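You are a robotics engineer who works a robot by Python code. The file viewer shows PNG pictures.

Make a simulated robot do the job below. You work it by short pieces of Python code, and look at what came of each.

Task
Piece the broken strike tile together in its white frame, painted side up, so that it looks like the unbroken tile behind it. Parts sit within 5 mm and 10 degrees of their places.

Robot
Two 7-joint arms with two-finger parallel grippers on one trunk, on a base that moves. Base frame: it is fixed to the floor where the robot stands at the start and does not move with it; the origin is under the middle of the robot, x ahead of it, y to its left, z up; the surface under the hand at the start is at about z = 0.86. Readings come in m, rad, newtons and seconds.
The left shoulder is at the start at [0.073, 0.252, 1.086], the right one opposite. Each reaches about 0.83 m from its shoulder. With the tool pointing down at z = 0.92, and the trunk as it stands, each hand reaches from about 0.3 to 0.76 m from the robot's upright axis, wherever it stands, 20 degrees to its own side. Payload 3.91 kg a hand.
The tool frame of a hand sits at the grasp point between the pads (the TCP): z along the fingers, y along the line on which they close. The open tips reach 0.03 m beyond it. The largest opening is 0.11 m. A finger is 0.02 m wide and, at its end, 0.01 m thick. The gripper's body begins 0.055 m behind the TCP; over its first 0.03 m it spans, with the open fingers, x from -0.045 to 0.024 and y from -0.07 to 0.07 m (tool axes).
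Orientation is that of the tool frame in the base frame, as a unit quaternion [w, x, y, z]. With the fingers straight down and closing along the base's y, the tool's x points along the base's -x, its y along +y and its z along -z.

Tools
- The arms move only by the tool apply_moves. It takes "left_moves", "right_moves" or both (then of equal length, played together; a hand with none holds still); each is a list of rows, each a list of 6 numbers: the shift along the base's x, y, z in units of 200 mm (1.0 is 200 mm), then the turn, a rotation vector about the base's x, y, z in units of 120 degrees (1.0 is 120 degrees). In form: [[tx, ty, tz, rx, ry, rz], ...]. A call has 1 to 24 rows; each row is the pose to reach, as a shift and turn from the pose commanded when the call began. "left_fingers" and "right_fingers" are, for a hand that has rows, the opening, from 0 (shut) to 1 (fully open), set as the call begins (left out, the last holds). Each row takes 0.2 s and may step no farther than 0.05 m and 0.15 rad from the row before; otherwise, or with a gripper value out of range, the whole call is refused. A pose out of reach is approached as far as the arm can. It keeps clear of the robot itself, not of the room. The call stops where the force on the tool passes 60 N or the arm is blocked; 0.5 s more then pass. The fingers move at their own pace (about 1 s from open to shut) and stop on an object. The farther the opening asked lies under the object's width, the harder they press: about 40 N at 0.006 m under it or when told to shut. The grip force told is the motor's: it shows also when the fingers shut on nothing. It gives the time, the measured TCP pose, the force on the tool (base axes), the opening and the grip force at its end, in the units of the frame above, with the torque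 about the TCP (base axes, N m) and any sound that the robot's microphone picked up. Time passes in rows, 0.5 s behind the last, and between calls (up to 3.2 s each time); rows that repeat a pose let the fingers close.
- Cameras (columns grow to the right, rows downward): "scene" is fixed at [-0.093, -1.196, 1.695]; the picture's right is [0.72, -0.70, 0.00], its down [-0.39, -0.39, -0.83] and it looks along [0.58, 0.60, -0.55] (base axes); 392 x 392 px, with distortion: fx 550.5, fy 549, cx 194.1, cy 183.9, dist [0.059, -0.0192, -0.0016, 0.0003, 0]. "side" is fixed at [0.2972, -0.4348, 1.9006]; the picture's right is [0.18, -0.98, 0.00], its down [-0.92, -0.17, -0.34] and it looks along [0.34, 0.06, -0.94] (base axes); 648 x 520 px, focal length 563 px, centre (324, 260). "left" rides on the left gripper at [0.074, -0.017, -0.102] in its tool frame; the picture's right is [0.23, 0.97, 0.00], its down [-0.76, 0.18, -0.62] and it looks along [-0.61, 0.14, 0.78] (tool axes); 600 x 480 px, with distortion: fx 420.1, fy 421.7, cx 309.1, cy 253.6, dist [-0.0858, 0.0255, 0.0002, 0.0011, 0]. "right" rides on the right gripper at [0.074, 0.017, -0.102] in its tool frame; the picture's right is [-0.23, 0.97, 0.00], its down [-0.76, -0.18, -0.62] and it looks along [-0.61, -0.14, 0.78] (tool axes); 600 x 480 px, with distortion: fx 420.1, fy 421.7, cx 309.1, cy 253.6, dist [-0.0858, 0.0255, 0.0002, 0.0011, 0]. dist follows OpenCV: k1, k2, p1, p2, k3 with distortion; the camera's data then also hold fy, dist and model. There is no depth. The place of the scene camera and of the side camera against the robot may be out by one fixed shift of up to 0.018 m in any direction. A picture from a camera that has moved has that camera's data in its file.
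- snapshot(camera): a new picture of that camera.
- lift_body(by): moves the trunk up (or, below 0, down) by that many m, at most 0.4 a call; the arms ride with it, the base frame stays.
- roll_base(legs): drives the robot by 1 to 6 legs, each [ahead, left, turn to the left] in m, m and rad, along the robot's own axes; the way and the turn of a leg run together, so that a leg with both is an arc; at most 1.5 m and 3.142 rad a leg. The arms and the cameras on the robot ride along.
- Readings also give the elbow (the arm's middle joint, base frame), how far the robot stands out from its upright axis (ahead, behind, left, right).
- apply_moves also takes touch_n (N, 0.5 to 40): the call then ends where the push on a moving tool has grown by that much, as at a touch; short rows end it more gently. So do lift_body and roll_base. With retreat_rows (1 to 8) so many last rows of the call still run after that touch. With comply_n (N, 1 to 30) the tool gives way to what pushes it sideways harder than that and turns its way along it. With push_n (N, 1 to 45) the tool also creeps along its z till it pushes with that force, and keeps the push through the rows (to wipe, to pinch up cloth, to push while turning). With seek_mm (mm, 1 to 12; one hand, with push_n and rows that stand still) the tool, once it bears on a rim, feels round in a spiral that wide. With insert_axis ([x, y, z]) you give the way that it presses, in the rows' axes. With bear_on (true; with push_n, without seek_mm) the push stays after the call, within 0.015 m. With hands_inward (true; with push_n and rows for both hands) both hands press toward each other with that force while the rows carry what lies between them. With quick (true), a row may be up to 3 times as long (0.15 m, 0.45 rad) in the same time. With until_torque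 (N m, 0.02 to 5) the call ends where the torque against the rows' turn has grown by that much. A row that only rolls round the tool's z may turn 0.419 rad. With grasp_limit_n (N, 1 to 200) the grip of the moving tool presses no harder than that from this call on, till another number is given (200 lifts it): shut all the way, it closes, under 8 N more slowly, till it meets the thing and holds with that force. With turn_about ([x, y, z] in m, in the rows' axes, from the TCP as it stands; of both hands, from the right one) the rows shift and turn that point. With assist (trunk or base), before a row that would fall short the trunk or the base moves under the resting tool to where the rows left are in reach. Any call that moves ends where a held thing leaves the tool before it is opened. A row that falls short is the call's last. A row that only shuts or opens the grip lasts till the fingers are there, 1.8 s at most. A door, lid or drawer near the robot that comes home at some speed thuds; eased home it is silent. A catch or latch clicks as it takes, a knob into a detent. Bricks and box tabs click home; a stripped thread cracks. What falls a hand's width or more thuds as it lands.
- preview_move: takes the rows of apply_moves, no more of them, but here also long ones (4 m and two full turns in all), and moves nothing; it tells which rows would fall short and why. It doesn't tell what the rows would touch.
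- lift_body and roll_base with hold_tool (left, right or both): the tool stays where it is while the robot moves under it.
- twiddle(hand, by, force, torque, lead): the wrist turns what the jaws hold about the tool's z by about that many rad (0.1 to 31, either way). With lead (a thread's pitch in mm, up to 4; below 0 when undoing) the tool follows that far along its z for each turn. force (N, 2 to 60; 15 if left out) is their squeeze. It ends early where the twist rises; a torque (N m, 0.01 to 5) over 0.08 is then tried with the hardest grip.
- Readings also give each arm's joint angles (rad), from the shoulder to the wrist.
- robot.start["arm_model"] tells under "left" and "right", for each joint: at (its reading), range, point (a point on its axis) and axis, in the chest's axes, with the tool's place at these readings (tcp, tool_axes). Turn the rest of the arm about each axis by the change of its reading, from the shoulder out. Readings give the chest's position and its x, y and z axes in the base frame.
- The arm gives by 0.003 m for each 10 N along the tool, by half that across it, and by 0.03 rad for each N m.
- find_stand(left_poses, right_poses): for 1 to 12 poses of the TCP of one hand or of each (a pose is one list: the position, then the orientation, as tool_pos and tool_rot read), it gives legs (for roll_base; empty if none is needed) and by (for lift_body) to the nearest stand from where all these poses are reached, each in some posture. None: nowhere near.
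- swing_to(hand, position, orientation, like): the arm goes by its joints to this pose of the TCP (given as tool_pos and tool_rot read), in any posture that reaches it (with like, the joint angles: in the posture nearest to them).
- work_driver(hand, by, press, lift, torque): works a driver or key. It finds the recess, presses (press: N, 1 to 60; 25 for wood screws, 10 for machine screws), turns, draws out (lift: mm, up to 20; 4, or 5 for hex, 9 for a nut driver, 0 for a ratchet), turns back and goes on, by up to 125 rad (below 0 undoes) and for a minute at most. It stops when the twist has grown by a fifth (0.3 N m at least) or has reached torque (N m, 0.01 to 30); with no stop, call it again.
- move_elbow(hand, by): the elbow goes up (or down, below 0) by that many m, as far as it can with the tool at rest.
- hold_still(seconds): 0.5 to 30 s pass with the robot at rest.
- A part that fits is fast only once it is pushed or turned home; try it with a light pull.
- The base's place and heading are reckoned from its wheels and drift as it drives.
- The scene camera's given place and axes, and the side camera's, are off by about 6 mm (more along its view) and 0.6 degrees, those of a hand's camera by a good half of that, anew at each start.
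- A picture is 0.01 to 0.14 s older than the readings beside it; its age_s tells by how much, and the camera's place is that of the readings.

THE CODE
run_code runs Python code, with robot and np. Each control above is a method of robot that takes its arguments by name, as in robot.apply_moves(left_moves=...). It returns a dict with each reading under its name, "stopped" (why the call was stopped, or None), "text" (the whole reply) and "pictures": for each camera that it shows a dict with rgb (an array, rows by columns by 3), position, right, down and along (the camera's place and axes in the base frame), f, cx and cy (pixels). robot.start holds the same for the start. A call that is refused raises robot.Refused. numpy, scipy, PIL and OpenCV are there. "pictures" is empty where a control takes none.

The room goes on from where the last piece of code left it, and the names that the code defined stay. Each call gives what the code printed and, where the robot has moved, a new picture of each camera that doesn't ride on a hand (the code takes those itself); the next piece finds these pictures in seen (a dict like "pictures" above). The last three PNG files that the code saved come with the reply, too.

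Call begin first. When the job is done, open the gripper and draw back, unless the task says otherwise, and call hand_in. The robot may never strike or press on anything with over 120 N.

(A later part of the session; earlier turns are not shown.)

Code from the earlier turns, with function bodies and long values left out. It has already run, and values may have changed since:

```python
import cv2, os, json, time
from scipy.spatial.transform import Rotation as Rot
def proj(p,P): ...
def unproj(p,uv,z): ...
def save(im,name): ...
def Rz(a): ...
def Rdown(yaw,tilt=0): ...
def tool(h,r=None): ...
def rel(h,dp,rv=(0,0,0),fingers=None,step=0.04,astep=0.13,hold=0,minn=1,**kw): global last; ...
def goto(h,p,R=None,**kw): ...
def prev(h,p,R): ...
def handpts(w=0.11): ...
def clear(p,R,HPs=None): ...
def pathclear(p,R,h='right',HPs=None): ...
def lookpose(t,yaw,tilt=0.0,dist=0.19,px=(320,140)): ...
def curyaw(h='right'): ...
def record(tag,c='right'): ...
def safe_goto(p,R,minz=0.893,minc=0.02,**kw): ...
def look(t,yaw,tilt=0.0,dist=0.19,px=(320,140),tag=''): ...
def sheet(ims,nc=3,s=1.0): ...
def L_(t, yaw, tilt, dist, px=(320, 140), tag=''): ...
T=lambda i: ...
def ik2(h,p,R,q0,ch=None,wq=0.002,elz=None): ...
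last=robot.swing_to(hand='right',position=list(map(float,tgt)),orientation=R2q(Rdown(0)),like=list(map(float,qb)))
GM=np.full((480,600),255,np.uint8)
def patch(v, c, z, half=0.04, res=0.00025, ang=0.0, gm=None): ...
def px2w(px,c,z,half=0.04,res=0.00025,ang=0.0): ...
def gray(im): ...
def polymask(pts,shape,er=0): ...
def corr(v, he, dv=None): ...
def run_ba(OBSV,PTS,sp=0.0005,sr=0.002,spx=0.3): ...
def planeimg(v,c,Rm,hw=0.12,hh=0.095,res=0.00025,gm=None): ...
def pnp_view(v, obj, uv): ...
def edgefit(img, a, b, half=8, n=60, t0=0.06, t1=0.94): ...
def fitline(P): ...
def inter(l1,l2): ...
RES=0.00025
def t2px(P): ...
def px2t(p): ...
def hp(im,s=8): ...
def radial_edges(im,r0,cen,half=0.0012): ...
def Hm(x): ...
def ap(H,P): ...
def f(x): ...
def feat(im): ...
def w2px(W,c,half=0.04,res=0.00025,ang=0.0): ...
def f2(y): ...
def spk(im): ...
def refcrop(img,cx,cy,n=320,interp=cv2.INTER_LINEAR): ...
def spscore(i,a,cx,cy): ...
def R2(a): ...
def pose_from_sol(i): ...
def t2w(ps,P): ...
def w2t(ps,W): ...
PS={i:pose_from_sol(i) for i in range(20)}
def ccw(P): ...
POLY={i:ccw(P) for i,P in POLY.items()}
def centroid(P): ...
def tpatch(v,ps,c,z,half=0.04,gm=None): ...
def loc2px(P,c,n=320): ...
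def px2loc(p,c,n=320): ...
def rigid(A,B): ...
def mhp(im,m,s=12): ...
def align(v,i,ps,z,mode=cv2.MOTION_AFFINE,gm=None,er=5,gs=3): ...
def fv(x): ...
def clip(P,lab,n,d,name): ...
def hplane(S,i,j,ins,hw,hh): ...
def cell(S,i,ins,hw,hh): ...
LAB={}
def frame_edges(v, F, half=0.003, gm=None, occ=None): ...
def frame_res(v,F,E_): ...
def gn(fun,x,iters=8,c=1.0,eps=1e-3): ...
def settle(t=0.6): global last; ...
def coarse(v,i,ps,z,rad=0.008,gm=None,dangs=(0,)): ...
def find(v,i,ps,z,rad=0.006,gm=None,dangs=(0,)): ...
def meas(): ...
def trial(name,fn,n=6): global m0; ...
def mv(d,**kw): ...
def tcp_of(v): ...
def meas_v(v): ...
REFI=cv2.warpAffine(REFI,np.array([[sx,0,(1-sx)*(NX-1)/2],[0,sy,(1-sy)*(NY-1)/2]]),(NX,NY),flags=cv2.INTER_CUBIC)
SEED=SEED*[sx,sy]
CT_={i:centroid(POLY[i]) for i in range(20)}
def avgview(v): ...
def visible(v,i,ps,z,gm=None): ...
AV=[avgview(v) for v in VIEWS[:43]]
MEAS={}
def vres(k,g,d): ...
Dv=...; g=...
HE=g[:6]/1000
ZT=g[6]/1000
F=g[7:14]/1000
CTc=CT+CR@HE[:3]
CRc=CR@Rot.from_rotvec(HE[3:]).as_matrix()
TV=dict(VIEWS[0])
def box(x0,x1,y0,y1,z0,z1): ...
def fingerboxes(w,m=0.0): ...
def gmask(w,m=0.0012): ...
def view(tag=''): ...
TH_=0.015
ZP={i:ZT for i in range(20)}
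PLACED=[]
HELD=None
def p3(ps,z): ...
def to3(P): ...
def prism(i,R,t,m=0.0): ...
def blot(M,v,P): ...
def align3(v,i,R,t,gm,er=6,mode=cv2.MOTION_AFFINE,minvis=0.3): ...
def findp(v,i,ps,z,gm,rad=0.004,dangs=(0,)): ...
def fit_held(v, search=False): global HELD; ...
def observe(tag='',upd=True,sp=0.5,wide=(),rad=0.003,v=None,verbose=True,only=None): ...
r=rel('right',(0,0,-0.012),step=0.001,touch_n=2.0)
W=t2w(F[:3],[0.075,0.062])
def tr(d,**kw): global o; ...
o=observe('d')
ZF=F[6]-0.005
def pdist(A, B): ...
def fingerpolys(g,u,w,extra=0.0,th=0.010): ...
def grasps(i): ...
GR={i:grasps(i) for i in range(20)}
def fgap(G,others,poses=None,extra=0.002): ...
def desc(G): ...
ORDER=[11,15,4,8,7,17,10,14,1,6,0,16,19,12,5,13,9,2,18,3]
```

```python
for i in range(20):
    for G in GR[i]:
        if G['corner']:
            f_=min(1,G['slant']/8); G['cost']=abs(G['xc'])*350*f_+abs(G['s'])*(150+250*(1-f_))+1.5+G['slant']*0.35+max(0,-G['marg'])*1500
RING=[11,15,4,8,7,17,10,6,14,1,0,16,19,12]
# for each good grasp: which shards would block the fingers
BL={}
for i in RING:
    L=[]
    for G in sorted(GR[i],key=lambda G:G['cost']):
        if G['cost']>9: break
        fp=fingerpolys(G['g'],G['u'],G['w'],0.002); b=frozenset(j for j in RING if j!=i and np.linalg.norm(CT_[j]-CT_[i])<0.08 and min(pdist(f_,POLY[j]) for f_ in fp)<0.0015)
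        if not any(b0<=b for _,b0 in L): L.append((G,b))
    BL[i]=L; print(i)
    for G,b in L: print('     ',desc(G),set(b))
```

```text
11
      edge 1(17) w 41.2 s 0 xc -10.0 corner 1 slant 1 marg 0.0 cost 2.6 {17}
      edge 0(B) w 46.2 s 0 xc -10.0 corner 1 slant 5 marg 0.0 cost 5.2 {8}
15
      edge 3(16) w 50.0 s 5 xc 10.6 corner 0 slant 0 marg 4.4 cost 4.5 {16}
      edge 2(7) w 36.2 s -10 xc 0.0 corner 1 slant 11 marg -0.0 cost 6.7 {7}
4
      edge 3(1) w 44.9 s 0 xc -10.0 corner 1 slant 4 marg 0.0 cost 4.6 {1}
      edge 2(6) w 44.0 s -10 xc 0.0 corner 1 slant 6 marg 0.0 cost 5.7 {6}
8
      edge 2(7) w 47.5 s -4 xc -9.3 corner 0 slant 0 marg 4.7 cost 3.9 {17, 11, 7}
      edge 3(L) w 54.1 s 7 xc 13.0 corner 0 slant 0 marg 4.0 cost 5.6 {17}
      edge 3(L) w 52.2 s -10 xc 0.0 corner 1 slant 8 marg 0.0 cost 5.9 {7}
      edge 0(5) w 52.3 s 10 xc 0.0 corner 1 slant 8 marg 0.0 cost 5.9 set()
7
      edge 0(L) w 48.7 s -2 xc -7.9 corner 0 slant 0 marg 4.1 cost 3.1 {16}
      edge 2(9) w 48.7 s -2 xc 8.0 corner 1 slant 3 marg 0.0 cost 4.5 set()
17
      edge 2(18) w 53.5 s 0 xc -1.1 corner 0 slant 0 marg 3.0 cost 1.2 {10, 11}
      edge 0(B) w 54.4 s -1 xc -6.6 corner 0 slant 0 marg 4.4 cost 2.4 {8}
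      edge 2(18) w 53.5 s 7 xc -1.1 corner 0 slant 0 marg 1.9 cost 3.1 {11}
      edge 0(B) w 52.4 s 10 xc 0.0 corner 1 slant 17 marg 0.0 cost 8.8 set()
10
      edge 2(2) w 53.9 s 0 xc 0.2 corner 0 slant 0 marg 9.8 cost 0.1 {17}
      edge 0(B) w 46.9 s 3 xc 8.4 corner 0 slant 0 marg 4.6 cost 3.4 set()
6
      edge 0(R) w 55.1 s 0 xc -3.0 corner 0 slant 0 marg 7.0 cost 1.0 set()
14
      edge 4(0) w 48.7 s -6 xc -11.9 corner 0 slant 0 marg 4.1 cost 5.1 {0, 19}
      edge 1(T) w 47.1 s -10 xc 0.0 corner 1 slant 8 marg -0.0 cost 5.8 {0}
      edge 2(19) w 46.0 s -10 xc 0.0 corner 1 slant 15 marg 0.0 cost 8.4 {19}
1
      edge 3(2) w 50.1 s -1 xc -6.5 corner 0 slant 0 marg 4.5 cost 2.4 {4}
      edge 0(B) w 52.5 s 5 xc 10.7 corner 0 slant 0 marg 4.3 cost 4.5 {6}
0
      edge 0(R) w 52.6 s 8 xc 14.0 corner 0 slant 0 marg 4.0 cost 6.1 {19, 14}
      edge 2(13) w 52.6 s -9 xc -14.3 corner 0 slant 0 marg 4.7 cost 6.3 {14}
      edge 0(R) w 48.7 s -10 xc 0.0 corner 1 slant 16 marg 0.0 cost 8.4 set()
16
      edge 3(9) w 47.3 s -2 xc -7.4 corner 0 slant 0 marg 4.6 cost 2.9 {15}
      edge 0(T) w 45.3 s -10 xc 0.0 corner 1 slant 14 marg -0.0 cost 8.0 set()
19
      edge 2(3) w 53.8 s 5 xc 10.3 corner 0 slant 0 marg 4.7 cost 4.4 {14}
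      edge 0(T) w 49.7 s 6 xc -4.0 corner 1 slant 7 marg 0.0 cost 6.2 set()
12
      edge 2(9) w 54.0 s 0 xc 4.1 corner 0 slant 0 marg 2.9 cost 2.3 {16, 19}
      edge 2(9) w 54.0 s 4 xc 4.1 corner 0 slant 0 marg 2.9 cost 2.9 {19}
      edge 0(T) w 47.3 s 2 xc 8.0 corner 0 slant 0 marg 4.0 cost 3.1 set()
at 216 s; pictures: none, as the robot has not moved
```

```python
def wrap(a): return (a+np.pi)%(2*np.pi)-np.pi
def psi_now():
    y=curyaw(); j7=last['right_joint angles'][6]; return y+2*np.pi*round((0.5-j7-y)/(2*np.pi))
def j70(p):
    q=np.array(last['right_joint angles']); q[6]=0.5
    q,e,el=ik2('right',p,Rdown(0),q); return q[6],e
class Halt(Exception): pass
def movey(p,psi,minc=0.015,w=None,**kw):
    p=np.array(p,float); p0,Rc=tool('right'); y0=psi_now(); HPs=handpts(w if w is not None else max(last['right_gripper_width'],0.11*(kw.get('fingers') or 0)))
    c=np.min([clear(p0+(p-p0)*t,Rdown(y0+(psi-y0)*t),HPs) for t in np.linspace(0,1,25)],0)
    if c[0]<minc: raise Halt(f'not clear {c}')
    n=max(1,int(np.ceil(abs(psi-y0)/2.8)))
    for k in range(1,n+1):
        pk=p0+(p-p0)*k/n; Rk=Rdown(y0+(psi-y0)*k/n); t=prev('right',pk,Rk)['text']
        if 'every row is in reach' not in t: raise Halt(t)
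        pc,Rc=tool('right'); rel('right',pk-pc,Rot.from_matrix(Rk@Rc.T).as_rotvec(),hold=2 if k==n else 0,step=0.03,**kw)
        if last['stopped']: raise Halt(last['stopped'])
def servo(o,p,R,**kw):
    dp=np.array(p)-o['tp']; rv=Rot.from_matrix(R@o['tR'].T).as_rotvec(); kw.setdefault('step',0.004); kw.setdefault('hold',1)
    rel('right',dp,rv,**kw); return dp,rv
def yaw_of(G,th): u=R2(th)@G['u']; return np.arctan2(-u[0],u[1])
def choose_yaw(G,dest,show=True):
    i=G['i']; pa=np.r_[t2w(PS[i],G['g']),0.91]; pb=np.r_[t2w(dest,G['g']),0.92]; ja,ea=j70(pa); jb,eb=j70(pb); opts=[]
    for fl in(0,1):
        a=yaw_of(G,PS[i][2])+fl*np.pi; b=yaw_of(G,dest[2])+fl*np.pi
        a=ja+wrap(a-ja); b=jb+wrap(b-jb); HPs=handpts(G['w']+0.02)
        cl_=min(clear(pa+[0,0,dz],Rdown(a),HPs)[0] for dz in(-0.012,0.04))
        opts.append((max(abs(a-ja),abs(b-jb))+(10 if cl_<0.018 else 0),a,b,round(cl_,3),round(ja-a,2),round(jb-b,2)))
    if show: print('  yaw options',np.round(opts,2).tolist(),'reach',round(ea,4),round(eb,4))
    return sorted(opts)
def pick(G,psi,depth,force=15,extra=0.016):
    global HELD
    i=G['i']; fo=(G['w']+extra)/0.11
    def tgt(dz):
        y=psi+wrap(2*(yaw_of(G,PS[i][2])-psi))/2
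        return np.r_[t2w(PS[i],G['g']),ZP[i]+0.03+dz],Rdown(y)
    if tool('right')[0][2]<0.945: rel('right',(0,0,0.95-tool('right')[0][2]))
    movey(np.r_[t2w(PS[i],G['g']),0.95],psi,fingers=fo)
    o=observe('hov',wide=(i,))
    if i not in o['ms']: raise Halt('shard not seen')
    others={j:t2w(PS[j],POLY[j]) for j in range(20) if j!=i}
    fp=[t2w(PS[i],f_) for f_ in fingerpolys(G['g'],G['u'],G['w']+extra)]
    gp=min(pdist(f_,Q) for f_ in fp for Q in others.values()); print('  finger room at the pick %.1f'%(gp*1000))
    if gp<0.002: raise Halt('no finger room')
    servo(o,*tgt(0.006),step=0.008); o=observe('pre',wide=(i,))
    servo(o,*tgt(-depth+0.002),touch_n=5,step=0.003)
    if last['stopped']: raise Halt('touched on the way down')
    for it in range(4):
        o=observe('at',wide=(i,)); p,R=tgt(-depth); e=(p-o['tp'])*1000; er=np.linalg.norm(Rot.from_matrix(R@o['tR'].T).as_rotvec())
        if np.abs(e[:2]).max()<0.7 and abs(e[2])<0.55 and er<0.005: break
        if it<3: servo(o,p,R)
    print('  grasp error',e.round(1),round(er,4))
    rel('right',(0,0,0),fingers=0.0,minn=9,grasp_limit_n=force)
    print('  width %.1f (planned %.1f) force %.1f'%(last['right_gripper_width']*1000,G['w']*1000,last['right_gripper_force']),last['right_ft_force'])
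    R,t=p3(PS[i],ZP[i]); HELD=(i,o['tR'].T@R,o['tR'].T@(t-o['tp']))
    o=observe('shut',wide=('h',)); held_report(G)
    rel('right',(0,0,0.045),step=0.006,hold=1)
    o=observe('up',wide=('h',)); held_report(G)
    return o
def held_report(G):
    i,R,t=HELD; g=R@np.r_[G['g'],0]+t; u=R@np.r_[G['u'],0]; n=R[:,2]
    print('  in hand: grasp point %s depth %.1f twist %.1f deg tilt %s deg'%((g[:2]*1000).round(1),30-g[2]*1000,np.rad2deg(np.arctan(u[0]/u[1])),np.rad2deg(n[:2]).round(1)),'w %.1f'%(last['right_gripper_width']*1000))
def getG(i,k,s): return min([G for G in GR[i] if G['k']==k],key=lambda G:abs(G['s']*1000-s))
G=getG(11,1,2); print(desc(G)); opts=choose_yaw(G,F[:3])
o=pick(G,opts[0][1],0.006); save(cv2.resize(o['v']['rgb'][:360],None,fx=2,fy=2),'a.png')
```

```text
edge 1(17) w 41.1 s 2 xc -8.0 corner 1 slant 1 marg 0.0 cost 3.2
  yaw options [[1.51, -0.16, -0.16, 0.02, 0.59, 1.51], [12.55, 2.98, 2.98, 0.02, -2.55, -1.63]] reach 0.0 0.0
  obs[hov] tcp [ 684.3 -420.1  950.7] corr [-0.5 -0.1 -0.3  0.4  0.  -0.5] sd [0.13 0.14 0.14] shards [10, 11, 12] edges 0 held None moved {} bad []
  finger room at the pick 19.4
  obs[pre] tcp [ 686.1 -419.6  909.4] corr [-0.6 -1.   0.2  0.1 -0.   0.1] sd [0.12 0.12 0.1 ] shards [10, 11, 12] edges 0 held None moved {} bad []
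  obs[at] tcp [ 683.9 -420.1  900. ] corr [-0.3  0.5  0.1 -0.3 -0.  -0.2] sd [0.17 0.19 0.15] shards [11, 12] edges 0 held None moved {} bad []
  obs[at] tcp [ 684.1 -420.3  898.1] corr [ 0.3 -0.6  0.4 -0.2 -0.1  0.2] sd [0.17 0.19 0.15] shards [11, 12] edges 0 held None moved {} bad []
  grasp error [0.1 0.2 0.1] 0.004
  width 40.6 (planned 41.1) force 11.5 [-0.2, 0.5, 0.3]
  obs[shut] tcp [ 684.1 -420.   898.2] corr [ 0.3 -0.5  0.4  0.8 -0.2 -0. ] sd [0.12 0.12 0.11] shards [10, 12] edges 0 held 0.972 moved {} bad []
  in hand: grasp point [0.3 0.4] depth 6.8 twist -0.1 deg tilt [-0.6  0.2] deg w 40.6
  obs[up] tcp [ 683.5 -420.2  944. ] corr [-0.9 -1.2 -0.1 -0.   0.1  0.2] sd [0.13 0.13 0.14] shards [10, 12] edges 0 held 0.974 moved {} bad []
  in hand: grasp point [0.3 0.4] depth 6.8 twist -0.1 deg tilt [-0.6  0.2] deg w 40.6
at 227 s; pictures: scene, side, a.png
```

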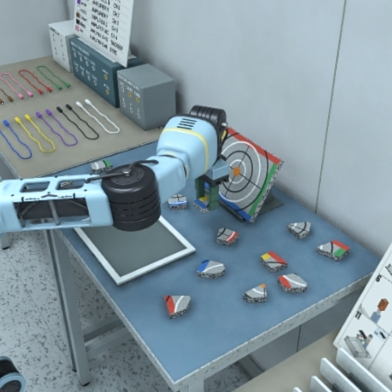

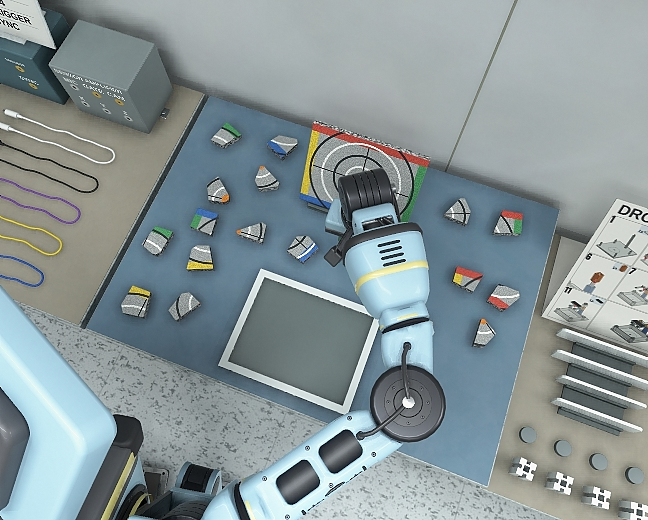

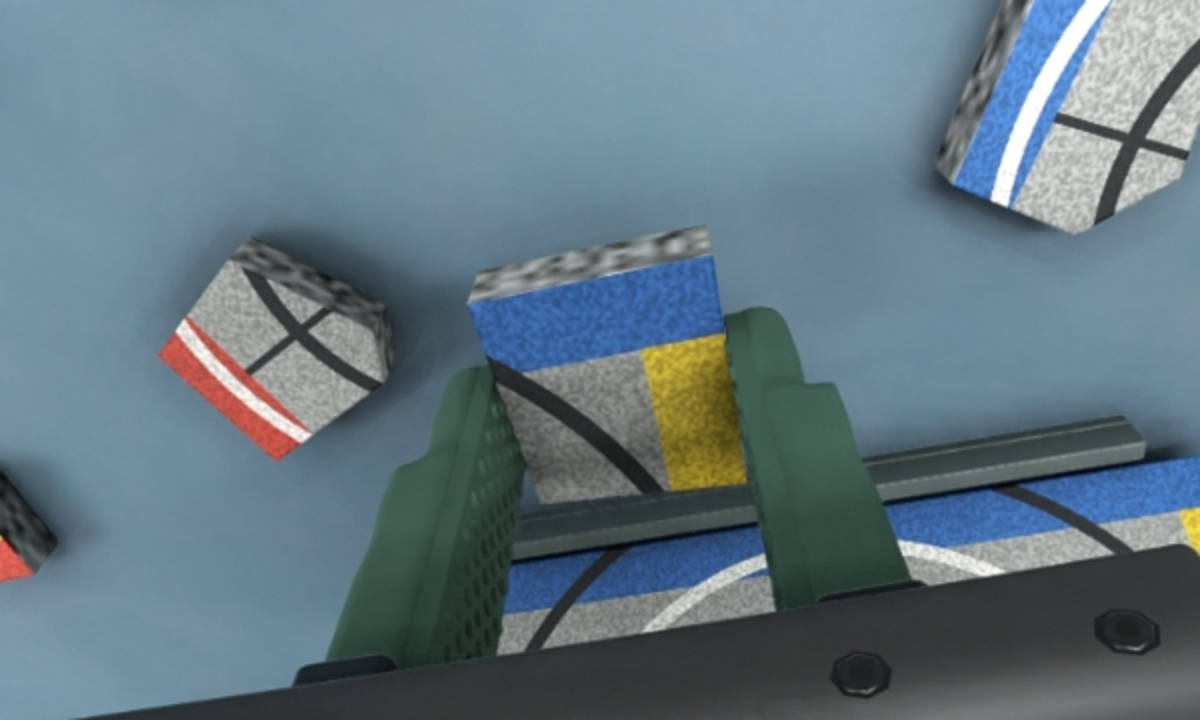

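```python
BAV=[corr(corr(AV[k],HE),np.zeros(6),Dv[k]/1000) for k in range(len(AV))]
PS_BA={i:np.r_[g[14+3*i:16+3*i]/1000-R2(g[16+3*i]/1000)@CT_[i],g[16+3*i]/1000] for i in range(20)}
for i in range(20):
    rows=[]
    for k in range(42):
        if i in [m[0] for m in MEAS[k][0]]:
            a=align3(BAV[k],i,*p3(PS_BA[i],ZT),GM)
            if a: A=a['A'][:,:2]; rows.append([k,(A[0,0]-1)*100,(A[1,1]-1)*100,(A[0,1]+A[1,0])*50])
    if rows: rows=np.array(rows); print(i,len(rows),rows[:,1:].mean(0).round(2),rows[:,1:].std(0).round(2))
```

```text
0 2 [ 0.15 -0.11 -0.17] [0.08 0.   0.01]
1 1 [-0.06  0.42 -0.03] [0. 0. 0.]
2 3 [-0.08 -0.08 -0.05] [0.06 0.04 0.05]
3 2 [-0.1  -0.06 -0.05] [0.08 0.1  0.06]
4 2 [-0.02  0.27 -0.06] [0.05 0.12 0.05]
5 3 [-0.12 -0.12 -0.02] [0.07 0.1  0.02]
6 1 [ 0.02 -0.33  0.05] [0. 0. 0.]
7 3 [-0.12 -0.19  0.02] [0.14 0.08 0.08]
8 1 [ 0.19 -0.01 -0.09] [0. 0. 0.]
9 2 [ 0.   -0.24  0.05] [0.04 0.06 0.05]
10 5 [-0.29 -0.08  0.01] [0.06 0.05 0.03]
11 13 [ 0.27 -0.22  0.04] [0.16 0.04 0.04]
12 13 [-0.18  0.02  0.1 ] [0.13 0.06 0.03]
13 1 [0.22 0.27 0.03] [0. 0. 0.]
15 3 [-0.15 -0.09  0.02] [0.04 0.09 0.05]
16 3 [-0.11  0.02  0.05] [0.1  0.1  0.07]
17 4 [-0.44  0.03  0.02] [0.05 0.1  0.04]
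18 1 [-0.18 -0.15  0.02] [0. 0. 0.]
19 2 [-0.46 -0.05 -0.04] [0.14 0.07 0.02]
at 227 s; pictures: none, as the robot has not moved
```

```python
BS={i:[np.eye(2)] for i in range(20)}
def sym_affine(Traw,W):
    A=np.linalg.lstsq(Traw-Traw.mean(0),W-W.mean(0),rcond=None)[0].T; u,s,vt=np.linalg.svd(A); return vt.T@np.diag(s)@vt
for i in range(20):
    for k in range(42):
        if i in [m[0] for m in MEAS[k][0]]:
            a=align3(BAV[k],i,*p3(PS_BA[i],ZT),GM)
            if a: BS[i].append(sym_affine(a['T'],unproj(BAV[k],a['uv'],ZT)[:,:2]))
BM={i:np.mean(BS[i],0) for i in range(20)}
align3_raw=align3
def align3(v,i,R,t,gm,**kw):
    a=align3_raw(v,i,R,t,gm,**kw)
    if a: a['Traw']=a['T']; a['T']=CT_[i]+(a['T']-CT_[i])@BM[i].T
    return a
def learn_scale(i,os_):
    for o in os_:
        a=o['ms'].get(i)
        if a and a['vis']>0.7:
            w=observe(v=o['v0'],upd=False,verbose=False,only=[j for j in range(20) if j!=i],noheld=True)['v']
            BS[i].append(sym_affine(a['Traw'],unproj(w,a['uv'],ZP[i])[:,:2]))
    BM[i]=np.mean(BS[i][1:] or BS[i],0); print('  scale %',((BM[i]-np.eye(2))*100).ravel().round(2),len(BS[i])-1)
observe0=observe
def observe(tag='',v=None,noheld=False,**kw):
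    global HELD
    v=v or view(tag); H=HELD
    if noheld: HELD=None
    try: o=observe0(tag,v=v,**kw)
    finally:
        if noheld: HELD=H
    o['v0']=v; return o
o=observe('up'); held_report(G)
# layout: offsets of each shard from its nominal place
ORDER=[11,17,8,15,7,10,4,14,1,6,0,16,19,12,5,13,9,2,18,3]
RIM=np.array([0.1109,0.0859])
rows=[];rhs=[]
for i in range(20):
    for k,j in enumerate(LAB[i]):
        L=np.linalg.norm(POLY[i][k]-POLY[i][(k+1)%len(POLY[i])]); r=np.zeros(40)
        n,d=hplane(SEED,i,j,0,0.11,0.085)
        if isinstance(j,str): r[2*i:2*i+2]=n; rows.append(r*3); rhs.append(0.55*3)
        elif ORDER.index(j)<ORDER.index(i):
            r[2*i:2*i+2]=-n; r[2*j:2*j+2]=n
            closing=i in(7,1,0,12,18,3); wt=0.35 if closing else 1.0
            rows.append(r*wt); rhs.append(((2.6 if closing else 1.0)-1.1)*wt)
OFF=np.linalg.lstsq(np.array(rows),np.array(rhs),rcond=None)[0].reshape(20,2)/1000
for i in ORDER: print(i,(OFF[i]*1000).round(1),{j:round(pdist(POLY[i]+OFF[i],POLY[j]+OFF[j])*1000,1) for j in LAB[i] if not isinstance(j,str) and ORDER.index(j)<ORDER.index(i)},((RIM-np.abs(POLY[i]+OFF[i]).max(0))*1000).round(1))
ZPL=ZF+TH_
def dest_tool(i,q,z):
    # q: dx,dy,dtheta of the shard about its centroid, in the frame's axes
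    th=F[2]+q[2]; R=Rz(th); t=np.r_[t2w(F[:3],CT_[i]+q[:2])-R2(th)@CT_[i],z]
    tR=R@HELD[1].T; return t-tR@HELD[2],tR
p,R=dest_tool(11,np.r_[OFF[11],0],ZPL+0.028); print(p)
movey(p,opts[0][2]); o=observe('over'); held_report(G); print(last['right_joint angles'],last['right_elbow'])
save(cv2.resize(o['v']['rgb'][:360],None,fx=2,fy=2),'a.png')
```

```text
obs[up] tcp [ 683.6 -420.2  943.9] corr [-0.8 -1.2 -0.2 -0.2  0.1  0.1] sd [0.13 0.13 0.14] shards [10, 12] edges 0 held 0.974 moved {} bad []
  in hand: grasp point [0.1 0.4] depth 6.5 twist -0.1 deg tilt [-0.2  0.2] deg w 40.6
11 [-0.5 -0.6] {} [0.4 0.3]
17 [-0.3 -0.5] {11: np.float64(1.3)} [42.1  0.4]
8 [-0.5 -0.7] {11: np.float64(1.0), 17: np.float64(1.1)} [ 0.4 45. ]
15 [-0.6  0.6] {} [0.3 0.3]
7 [-0.6  0.2] {8: np.float64(1.9), 15: np.float64(1.5)} [ 0.3 33.6]
10 [-0.1 -0.5] {17: np.float64(1.3)} [81.4  0.4]
4 [ 0.6 -0.6] {} [0.3 0.3]
14 [0.5 0.5] {} [0.4 0.4]
1 [ 0.3 -0.5] {4: np.float64(1.4), 10: np.float64(1.5)} [44.4  0.4]
6 [ 0.5 -0.8] {1: np.float64(1.1), 4: np.float64(0.9)} [ 0.4 42.9]
0 [0.6 0. ] {14: np.float64(1.6), 6: np.float64(1.9)} [ 0.3 45.9]
16 [-0.9  0.5] {15: np.float64(0.8), 7: np.float64(1.1)} [42.5  0.4]
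19 [0.6 0.5] {14: np.float64(1.0)} [40.4  0.4]
12 [-0.9  0.5] {16: np.float64(1.0), 19: np.float64(2.7)} [88.2  0.4]
5 [-1.   0.1] {8: np.float64(0.8), 17: np.float64(1.5)} [49.8 53.5]
13 [0.8 0.1] {0: np.float64(0.9), 14: np.float64(1.3), 19: np.float64(1.5), 6: np.float64(1.1)} [45.9 51.6]
9 [-0.9  0.3] {12: np.float64(1.3), 16: np.float64(1.3), 7: np.float64(0.8), 8: np.float64(1.3), 5: np.float64(1.3)} [48.3 41.6]
2 [ 0.6 -0.4] {1: np.float64(1.1), 6: np.float64(1.0), 13: np.float64(1.6), 10: np.float64(1.6)} [55.8 32.8]
18 [-0.3  0.1] {2: np.float64(1.9), 5: np.float64(1.5), 17: np.float64(1.6), 10: np.float64(1.7)} [66.4 40.8]
3 [0.2 0.5] {12: np.float64(1.6), 9: np.float64(2.3), 5: np.float64(2.4), 18: np.float64(1.7), 2: np.float64(2.1), 13: np.float64(1.8), 19: np.float64(1.3)} [64.5 34.6]
[ 0.4624 -0.2484  0.9343]
  obs[over] tcp [ 460.4 -246.6  935.3] corr [ 0.6  0.2  0.2 -0.2 -0.1  1.4] sd [0.09 0.15 0.2 ] shards [] edges 187 held 0.948 moved {} bad []
  in hand: grasp point [0.1 0.4] depth 6.5 twist -0.1 deg tilt [-0.3  0.2] deg w 40.6
[2.241, 1.021, -1.632, 2.382, 1.669, -1.559, 1.522] [0.3667, -0.5402, 1.1265]
at 229 s; pictures: scene, side, a.png
```

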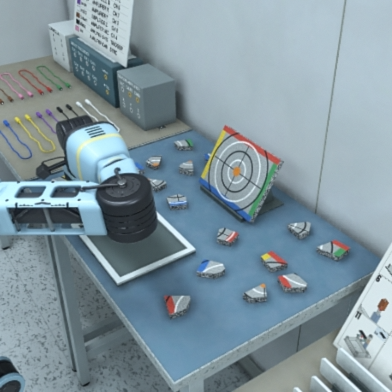

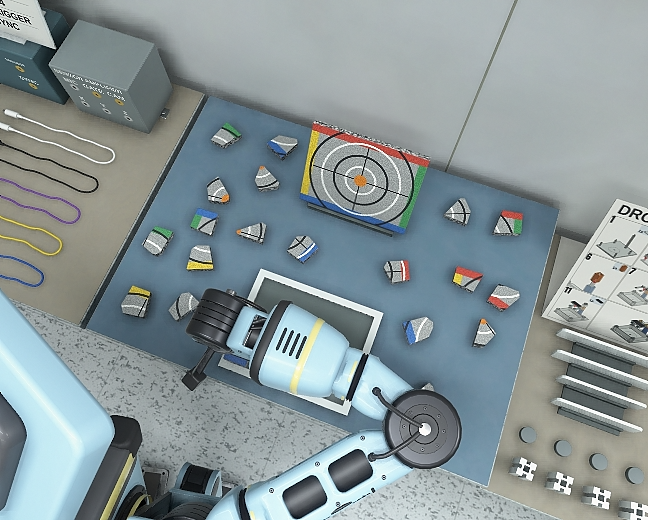

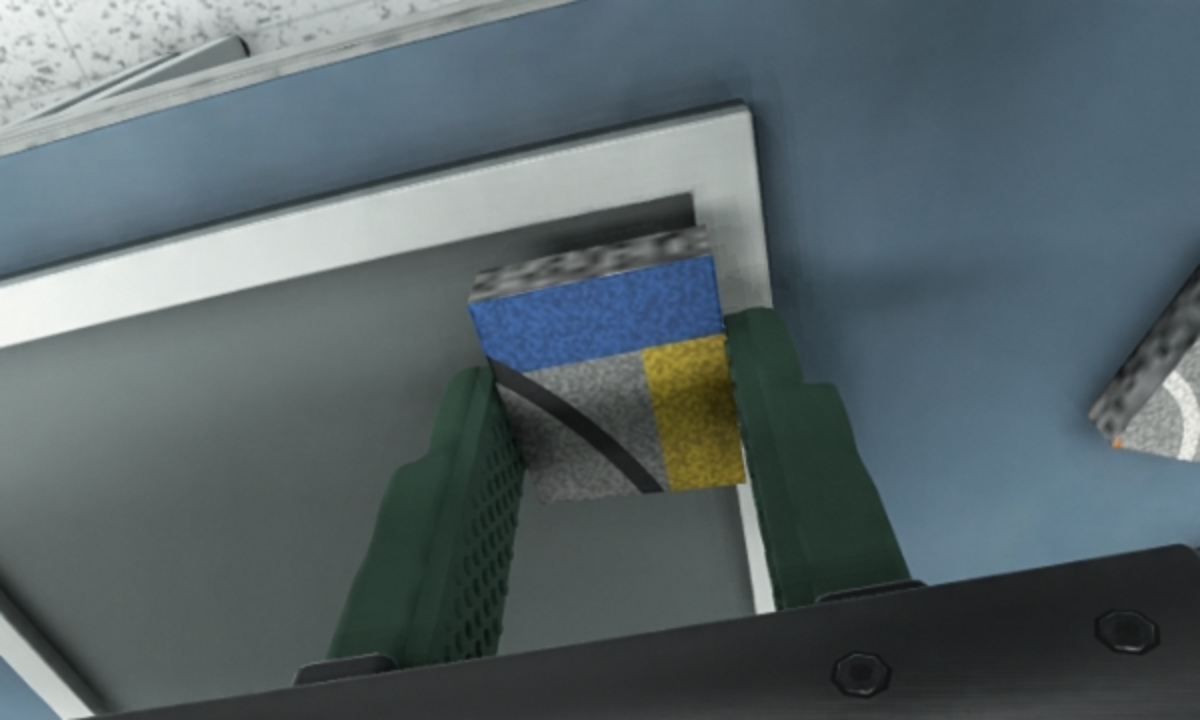

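```python
from scipy.optimize import minimize
def q_of(i,ps): return np.r_[w2t(F[:3],t2w(ps,CT_[i]))-CT_[i],wrap(ps[2]-F[2])]
def poly_q(i,q): return (POLY[i]-CT_[i])@R2(q[2]).T+CT_[i]+q[:2]
def nbrs(i): return {j:poly_q(j,q_of(j,PS[j])) for j in PLACED if j!=i and pdist(POLY[i],POLY[j])<0.008}
def gaps(i,q,N,rim=True):
    P=poly_q(i,q); d={j:pdist(P,Q)*1000 for j,Q in N.items()}
    if rim:
        for nm,v_ in(('R',RIM[0]-P[:,0].max()),('L',RIM[0]+P[:,0].min()),('T',RIM[1]-P[:,1].max()),('B',RIM[1]+P[:,1].min())):
            if v_<0.008: d[nm]=v_*1000
    return d
def bestq(i,N,cap,lam,q0=None,caprim=None):
    q0=np.r_[OFF[i],0] if q0 is None else q0
    def f_(y):
        d=gaps(i,q0+y*[1e-3,1e-3,1/25],N); return sum(max(0,(caprim if caprim is not None and isinstance(k,str) else cap)-v_)**2 for k,v_ in d.items())+lam*(y@y+2*y[2]**2)
    y=minimize(f_,np.zeros(3),method='Nelder-Mead',options=dict(initial_simplex=np.r_[np.zeros((1,3)),np.eye(3)*0.7],xatol=0.02,fatol=1e-4)).x
    return q0+y*[1e-3,1e-3,1/25]
def held_state(o):
    i=HELD[0]; R,t=o['hR'],o['ht']; th=np.arctan2(R[1,0],R[0,0]); cb=R@np.r_[CT_[i],-TH_/2]+t
    q=np.r_[w2t(F[:3],cb[:2])-CT_[i],wrap(th-F[2])]; B=(to3(POLY[i])-[0,0,TH_])@R.T+t
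    return q,(B[:,2].mean()-ZF),(B[:,2].min()-ZF),np.rad2deg(np.arccos(min(1,R[2,2])))
def fq(q): return '(%.1f %.1f %.1f°)'%(q[0]*1000,q[1]*1000,np.rad2deg(q[2]))
def fg(d): return {k:round(float(v_),1) for k,v_ in d.items()}
def step_to(o,q,h,tag,gain=1.0,touch=3.0):
    i=HELD[0]; p,R=dest_tool(i,q,ZPL+h); p=o['tp']+(p-o['tp'])*[gain,gain,1]
    servo(o,p,R,step=0.002 if np.linalg.norm(p-o['tp'])<0.008 else 0.004,**({'touch_n':touch} if touch else {})); st=last['stopped']; fz=last['right_ft_force']
    o=observe(tag,verbose=False); return report(o,tag,fz),st
def report(o,tag,fz=None):
    i=HELD[0]; o['q'],o['h'],o['hmin'],o['tilt']=held_state(o); o['N']=nbrs(i); o['g']=gaps(i,o['q'],o['N'])
    print(f"  {tag}: q {fq(o['q'])} h {o['h']*1000:.1f} tilt {o['tilt']:.1f} gaps {fg(o['g'])} F {fz} sd {o['sd'][:3].round(2)} sh {list(o['ms'])} e {len(o['E'])} cc {o['hc']}")
    return o
def lower(G,hend=0.0,cap=1.9):
    i=G['i']; o=report(observe('over',verbose=False),'over'); N=nbrs(i)
    qin=bestq(i,N,cap,0.03); gin=gaps(i,qin,N); print('  entry',fq(qin),fg(gin))
    hob=TH_ if N else 0.005
    o,st=step_to(o,qin,hob+0.006,'down',touch=None)
    hs=[hob+0.004,hob+0.003,hob+0.002,hob+0.0015,hob+0.0015,hob+0.0015,hob+0.0015,hob+0.0015]
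    for n,h in enumerate(hs):
        qin=bestq(i,o['N'],cap,0.03); need=min(1.1,min(gaps(i,qin,o['N']).values())-0.4)
        if n>=2 and min(o['g'].values())>=need and o['tilt']<0.8: break
        o,st=step_to(o,qin,h,'aim',gain=1.0 if n<2 else 0.8)
        if st: raise Halt('touch while aiming')
    else: raise Halt('could not aim')
    hlow=max(hend,0.0025)
    while o['h']>hlow+0.0008:
        h=max(hlow,o['h']-0.0035); qin=bestq(i,o['N'],cap,0.03)
        o,st=step_to(o,qin,h,'in',gain=0.7)
        if st: raise Halt('touch while entering')
    for n in range(4):
        qf=bestq(i,o['N'],0.6,0.05,caprim=0.35); e=(o['q']-qf)*[1000,1000,25]
        if np.abs(e).max()<0.3 and min(o['g'].values())>0.1: break
        o,st=step_to(o,qf,max(hend,0.002-0.0004*n),'fit',gain=0.85)
        if st: print('  touched while fitting'); break
    if hend==0:
        rel('right',(0,0,-o['h']-0.0015),step=0.0007,touch_n=2.0); fz=last['right_ft_force']; o=report(observe('set',verbose=False),'set',fz)
    return o
o=lower(G); save(cv2.resize(o['v']['rgb'][:360],None,fx=2,fy=2),'a.png')
```

```text
over: q (-1.8 -2.9 -0.0°) h 29.0 tilt 0.3 gaps {'L': -0.9, 'B': -2.0} F None sd [0.09 0.15 0.2 ] sh [] e 187 cc 0.948
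  entry (1.0 1.0 0.0°) {'L': 1.8, 'B': 1.9}
  down: q (2.1 3.2 0.0°) h 9.1 tilt 0.0 gaps {'L': 3.0, 'B': 4.0} F [-0.3, 0.8, -0.5] sd [0.18 0.14 0.55] sh [] e 148 cc 0.958
  aim: q (1.1 1.2 -0.0°) h 8.7 tilt 0.2 gaps {'L': 2.0, 'B': 2.1} F [0.9, 0.0, -0.5] sd [0.18 0.14 0.56] sh [] e 123 cc 0.956
  aim: q (0.9 1.0 0.0°) h 8.8 tilt 0.1 gaps {'L': 1.8, 'B': 1.9} F [-0.2, 0.1, -0.1] sd [0.18 0.14 0.54] sh [] e 123 cc 0.956
  in: q (1.7 -0.5 -0.0°) h 4.5 tilt 0.1 gaps {'L': 2.6, 'B': 0.4} F [0.4, -0.3, -1.2] sd [0.15 0.14 0.42] sh [] e 120 cc 0.957
  in: q (1.0 0.5 0.5°) h 2.0 tilt 0.5 gaps {'L': 1.7, 'B': 1.3} F [-0.3, 0.6, -0.8] sd [0.18 0.15 0.49] sh [] e 116 cc 0.958
  fit: q (-0.4 -0.2 -0.2°) h 3.2 tilt 0.4 gaps {'L': 0.4, 'B': 0.6} F [0.4, 0.9, -1.0] sd [0.15 0.16 0.42] sh [] e 117 cc 0.956
  fit: q (-0.2 0.2 -0.2°) h 1.3 tilt 0.3 gaps {'L': 0.6, 'B': 1.0} F [-0.1, -0.5, -0.1] sd [0.17 0.16 0.49] sh [] e 115 cc 0.957
  fit: q (-0.2 -0.2 0.1°) h 1.1 tilt 0.4 gaps {'L': 0.6, 'B': 0.6} F [-0.8, 0.1, -0.4] sd [0.18 0.16 0.51] sh [] e 115 cc 0.957
  fit: q (-0.8 -0.4 0.2°) h 1.4 tilt 0.3 gaps {'L': 0.1, 'B': 0.5} F [1.1, -1.0, -0.6] sd [0.16 0.17 0.43] sh [] e 113 cc 0.955
STOPPED: stopped in row 3 (right hand): the force on the tool changed by as much as was asked; the commanded pose now lies on the row's line, as far along as the tool got
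  set: q (-0.8 -0.4 0.0°) h 0.1 tilt 0.2 gaps {'L': 0.1, 'B': 0.5} F [0.2, -0.4, -1.3] sd [0.17 0.17 0.48] sh [] e 115 cc 0.956
at 240 s; pictures: scene, side, a.png
```

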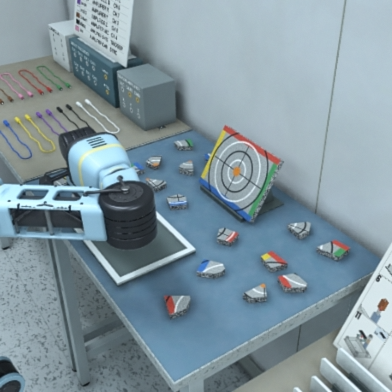

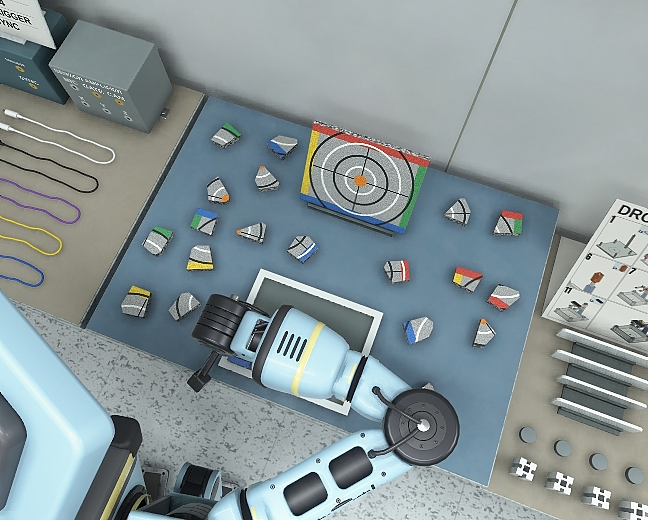

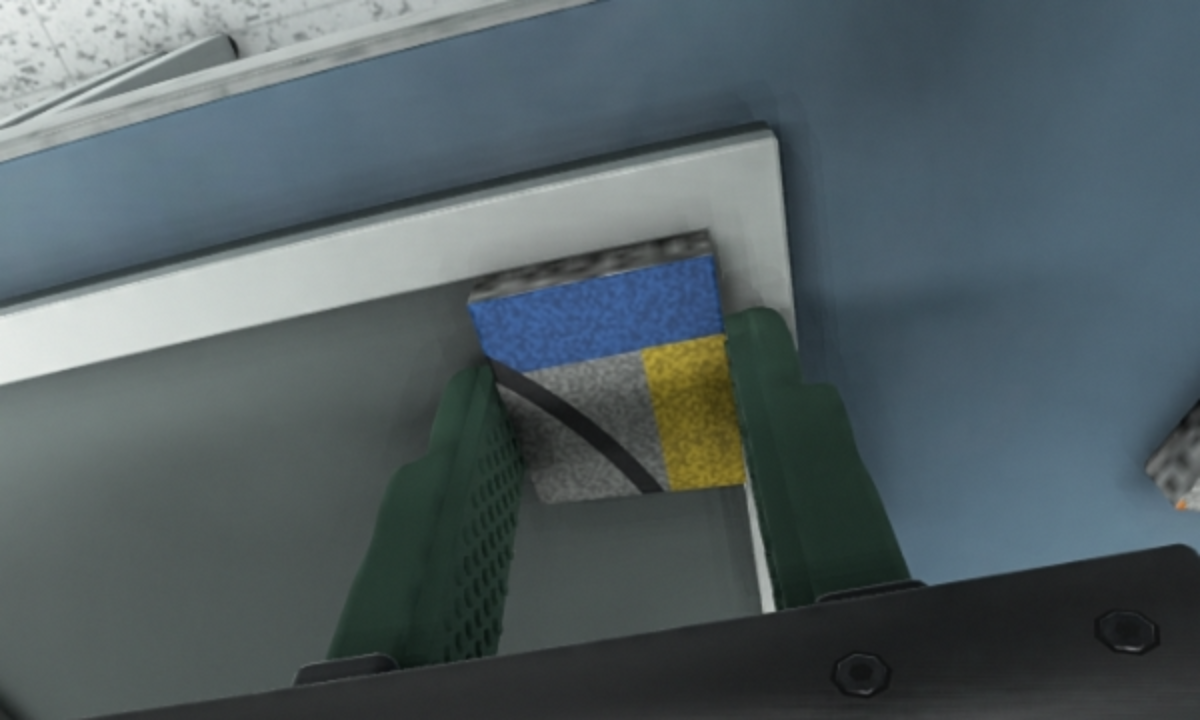

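```python
def release(G,o,openby=0.006,dest='frame'):
    global HELD
    i=G['i']; R,t=o['hR'],o['ht']; th=np.arctan2(R[1,0],R[0,0]); cb=R@np.r_[CT_[i],-TH_/2]+t
    w=last['right_gripper_width']
    rel('right',(0,0,0),fingers=(w+openby)/0.11,minn=5)
    HELD=None; PS[i]=np.r_[cb[:2]-R2(th)@CT_[i],th]; ZP[i]=ZPL if dest=='frame' else ZT
    if dest=='frame' and i not in PLACED: PLACED.append(i)
    o=observe('let go',wide=(i,))
    rel('right',(0,0,0.02),step=0.004); rel('right',(0,0,0.02),fingers=1.0,minn=5,hold=1)
    o=observe('after',wide=(i,))
    if dest=='frame': print('  PLACED',i,fq(q_of(i,PS[i])),fg(gaps(i,q_of(i,PS[i]),nbrs(i))),'seen' if i in o['ms'] else 'NOT SEEN')
    return o
o=release(G,o); save(cv2.resize(o['v']['rgb'][:360],None,fx=2,fy=2),'a.png')
print((np.linalg.svd(o['ms'][11]['A'][:,:2])[1]-1)*100)
# does waiting make the steps more exact?
def tr(d,wait=0,**kw):
    global o
    p0=o['tp']; R_=o['tR']; rel('right',np.array(d)/1000,**kw); o1=observe('d',verbose=False,upd=False); s=''
    if wait: settle(wait); o=observe('d',verbose=False,upd=False); s='after wait '+str(((o['tp']-o1['tp'])*1000).round(2))
    else: o=o1
    print(d,kw,'err',((o1['tp']-p0)*1000-d).round(2),'rot',(Rot.from_matrix(o1['tR']@R_.T).as_rotvec()*1000).round(1),s)
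for k in range(3): tr((0,0,-3),1.0,step=0.002,hold=1)
for k in range(3): tr((0,0,-3),1.0,step=0.002,hold=1,touch_n=3)
for k in range(3): tr((0,0,-3),1.0,step=0.0005,hold=1)
tr((0,0,27),1.0,step=0.005,hold=1)
```

```text
obs[let go] tcp [ 461.7 -247.1  907. ] corr [ 0.2 -0.  -0.2 -0.2 -0.1  2. ] sd [0.12 0.49 0.17] shards [11] edges 111 held None moved {} bad []
  obs[after] tcp [ 461.7 -248.1  947.3] corr [-0.3  0.8 -0.1 -0.2  0.   1.6] sd [0.09 0.09 0.15] shards [11] edges 260 held None moved {} bad []
  PLACED 11 (-0.7 -0.4 -0.1°) {'L': 0.1, 'B': 0.4} seen
[ 0.4213 -0.1565]
(0, 0, -3) {'step': 0.002, 'hold': 1} err [-0.04  0.09 -0.2 ] rot [0.  2.4 0.7] after wait [ 0.07 -0.05 -0.04]
(0, 0, -3) {'step': 0.002, 'hold': 1} err [-0.04 -0.02  0.84] rot [-0.1 -0.3  0.1] after wait [ 0.07 -0.01  0.12]
(0, 0, -3) {'step': 0.002, 'hold': 1} err [ 0.21  0.   -0.45] rot [-0.8 -0.2  0.1] after wait [-0.12 -0.02 -0.21]
(0, 0, -3) {'step': 0.002, 'hold': 1, 'touch_n': 3} err [0.09 0.05 0.53] rot [-0.3  0.   0.1] after wait [ 0.05 -0.03  0.02]
(0, 0, -3) {'step': 0.002, 'hold': 1, 'touch_n': 3} err [ 0.04  0.11 -0.58] rot [-0.2 -0.2  0.5] after wait [-0.   -0.07  0.01]
(0, 0, -3) {'step': 0.002, 'hold': 1, 'touch_n': 3} err [-0.09  0.24 -0.08] rot [ 1.2 -1.2 -1.1] after wait [ 0.1  -0.07 -0.12]
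(0, 0, -3) {'step': 0.0005, 'hold': 1} err [0.14 0.05 0.32] rot [-0.2  1.4  0.5] after wait [-0.02 -0.02  0.09]
(0, 0, -3) {'step': 0.0005, 'hold': 1} err [-0.03  0.03 -0.59] rot [-0.7  1.3  0.5] after wait [ 0.1  -0.01  0.08]
(0, 0, -3) {'step': 0.0005, 'hold': 1} err [-0.07  0.03  0.92] rot [-0.4 -0.2 -0.3] after wait [ 0.08 -0.03 -0.  ]
(0, 0, 27) {'step': 0.005, 'hold': 1} err [-0.45 -0.01 -0.61] rot [ 1.  -1.5 -0.5] after wait [-0.08  0.02 -0.16]
at 264 s; pictures: scene, side, a.png
```

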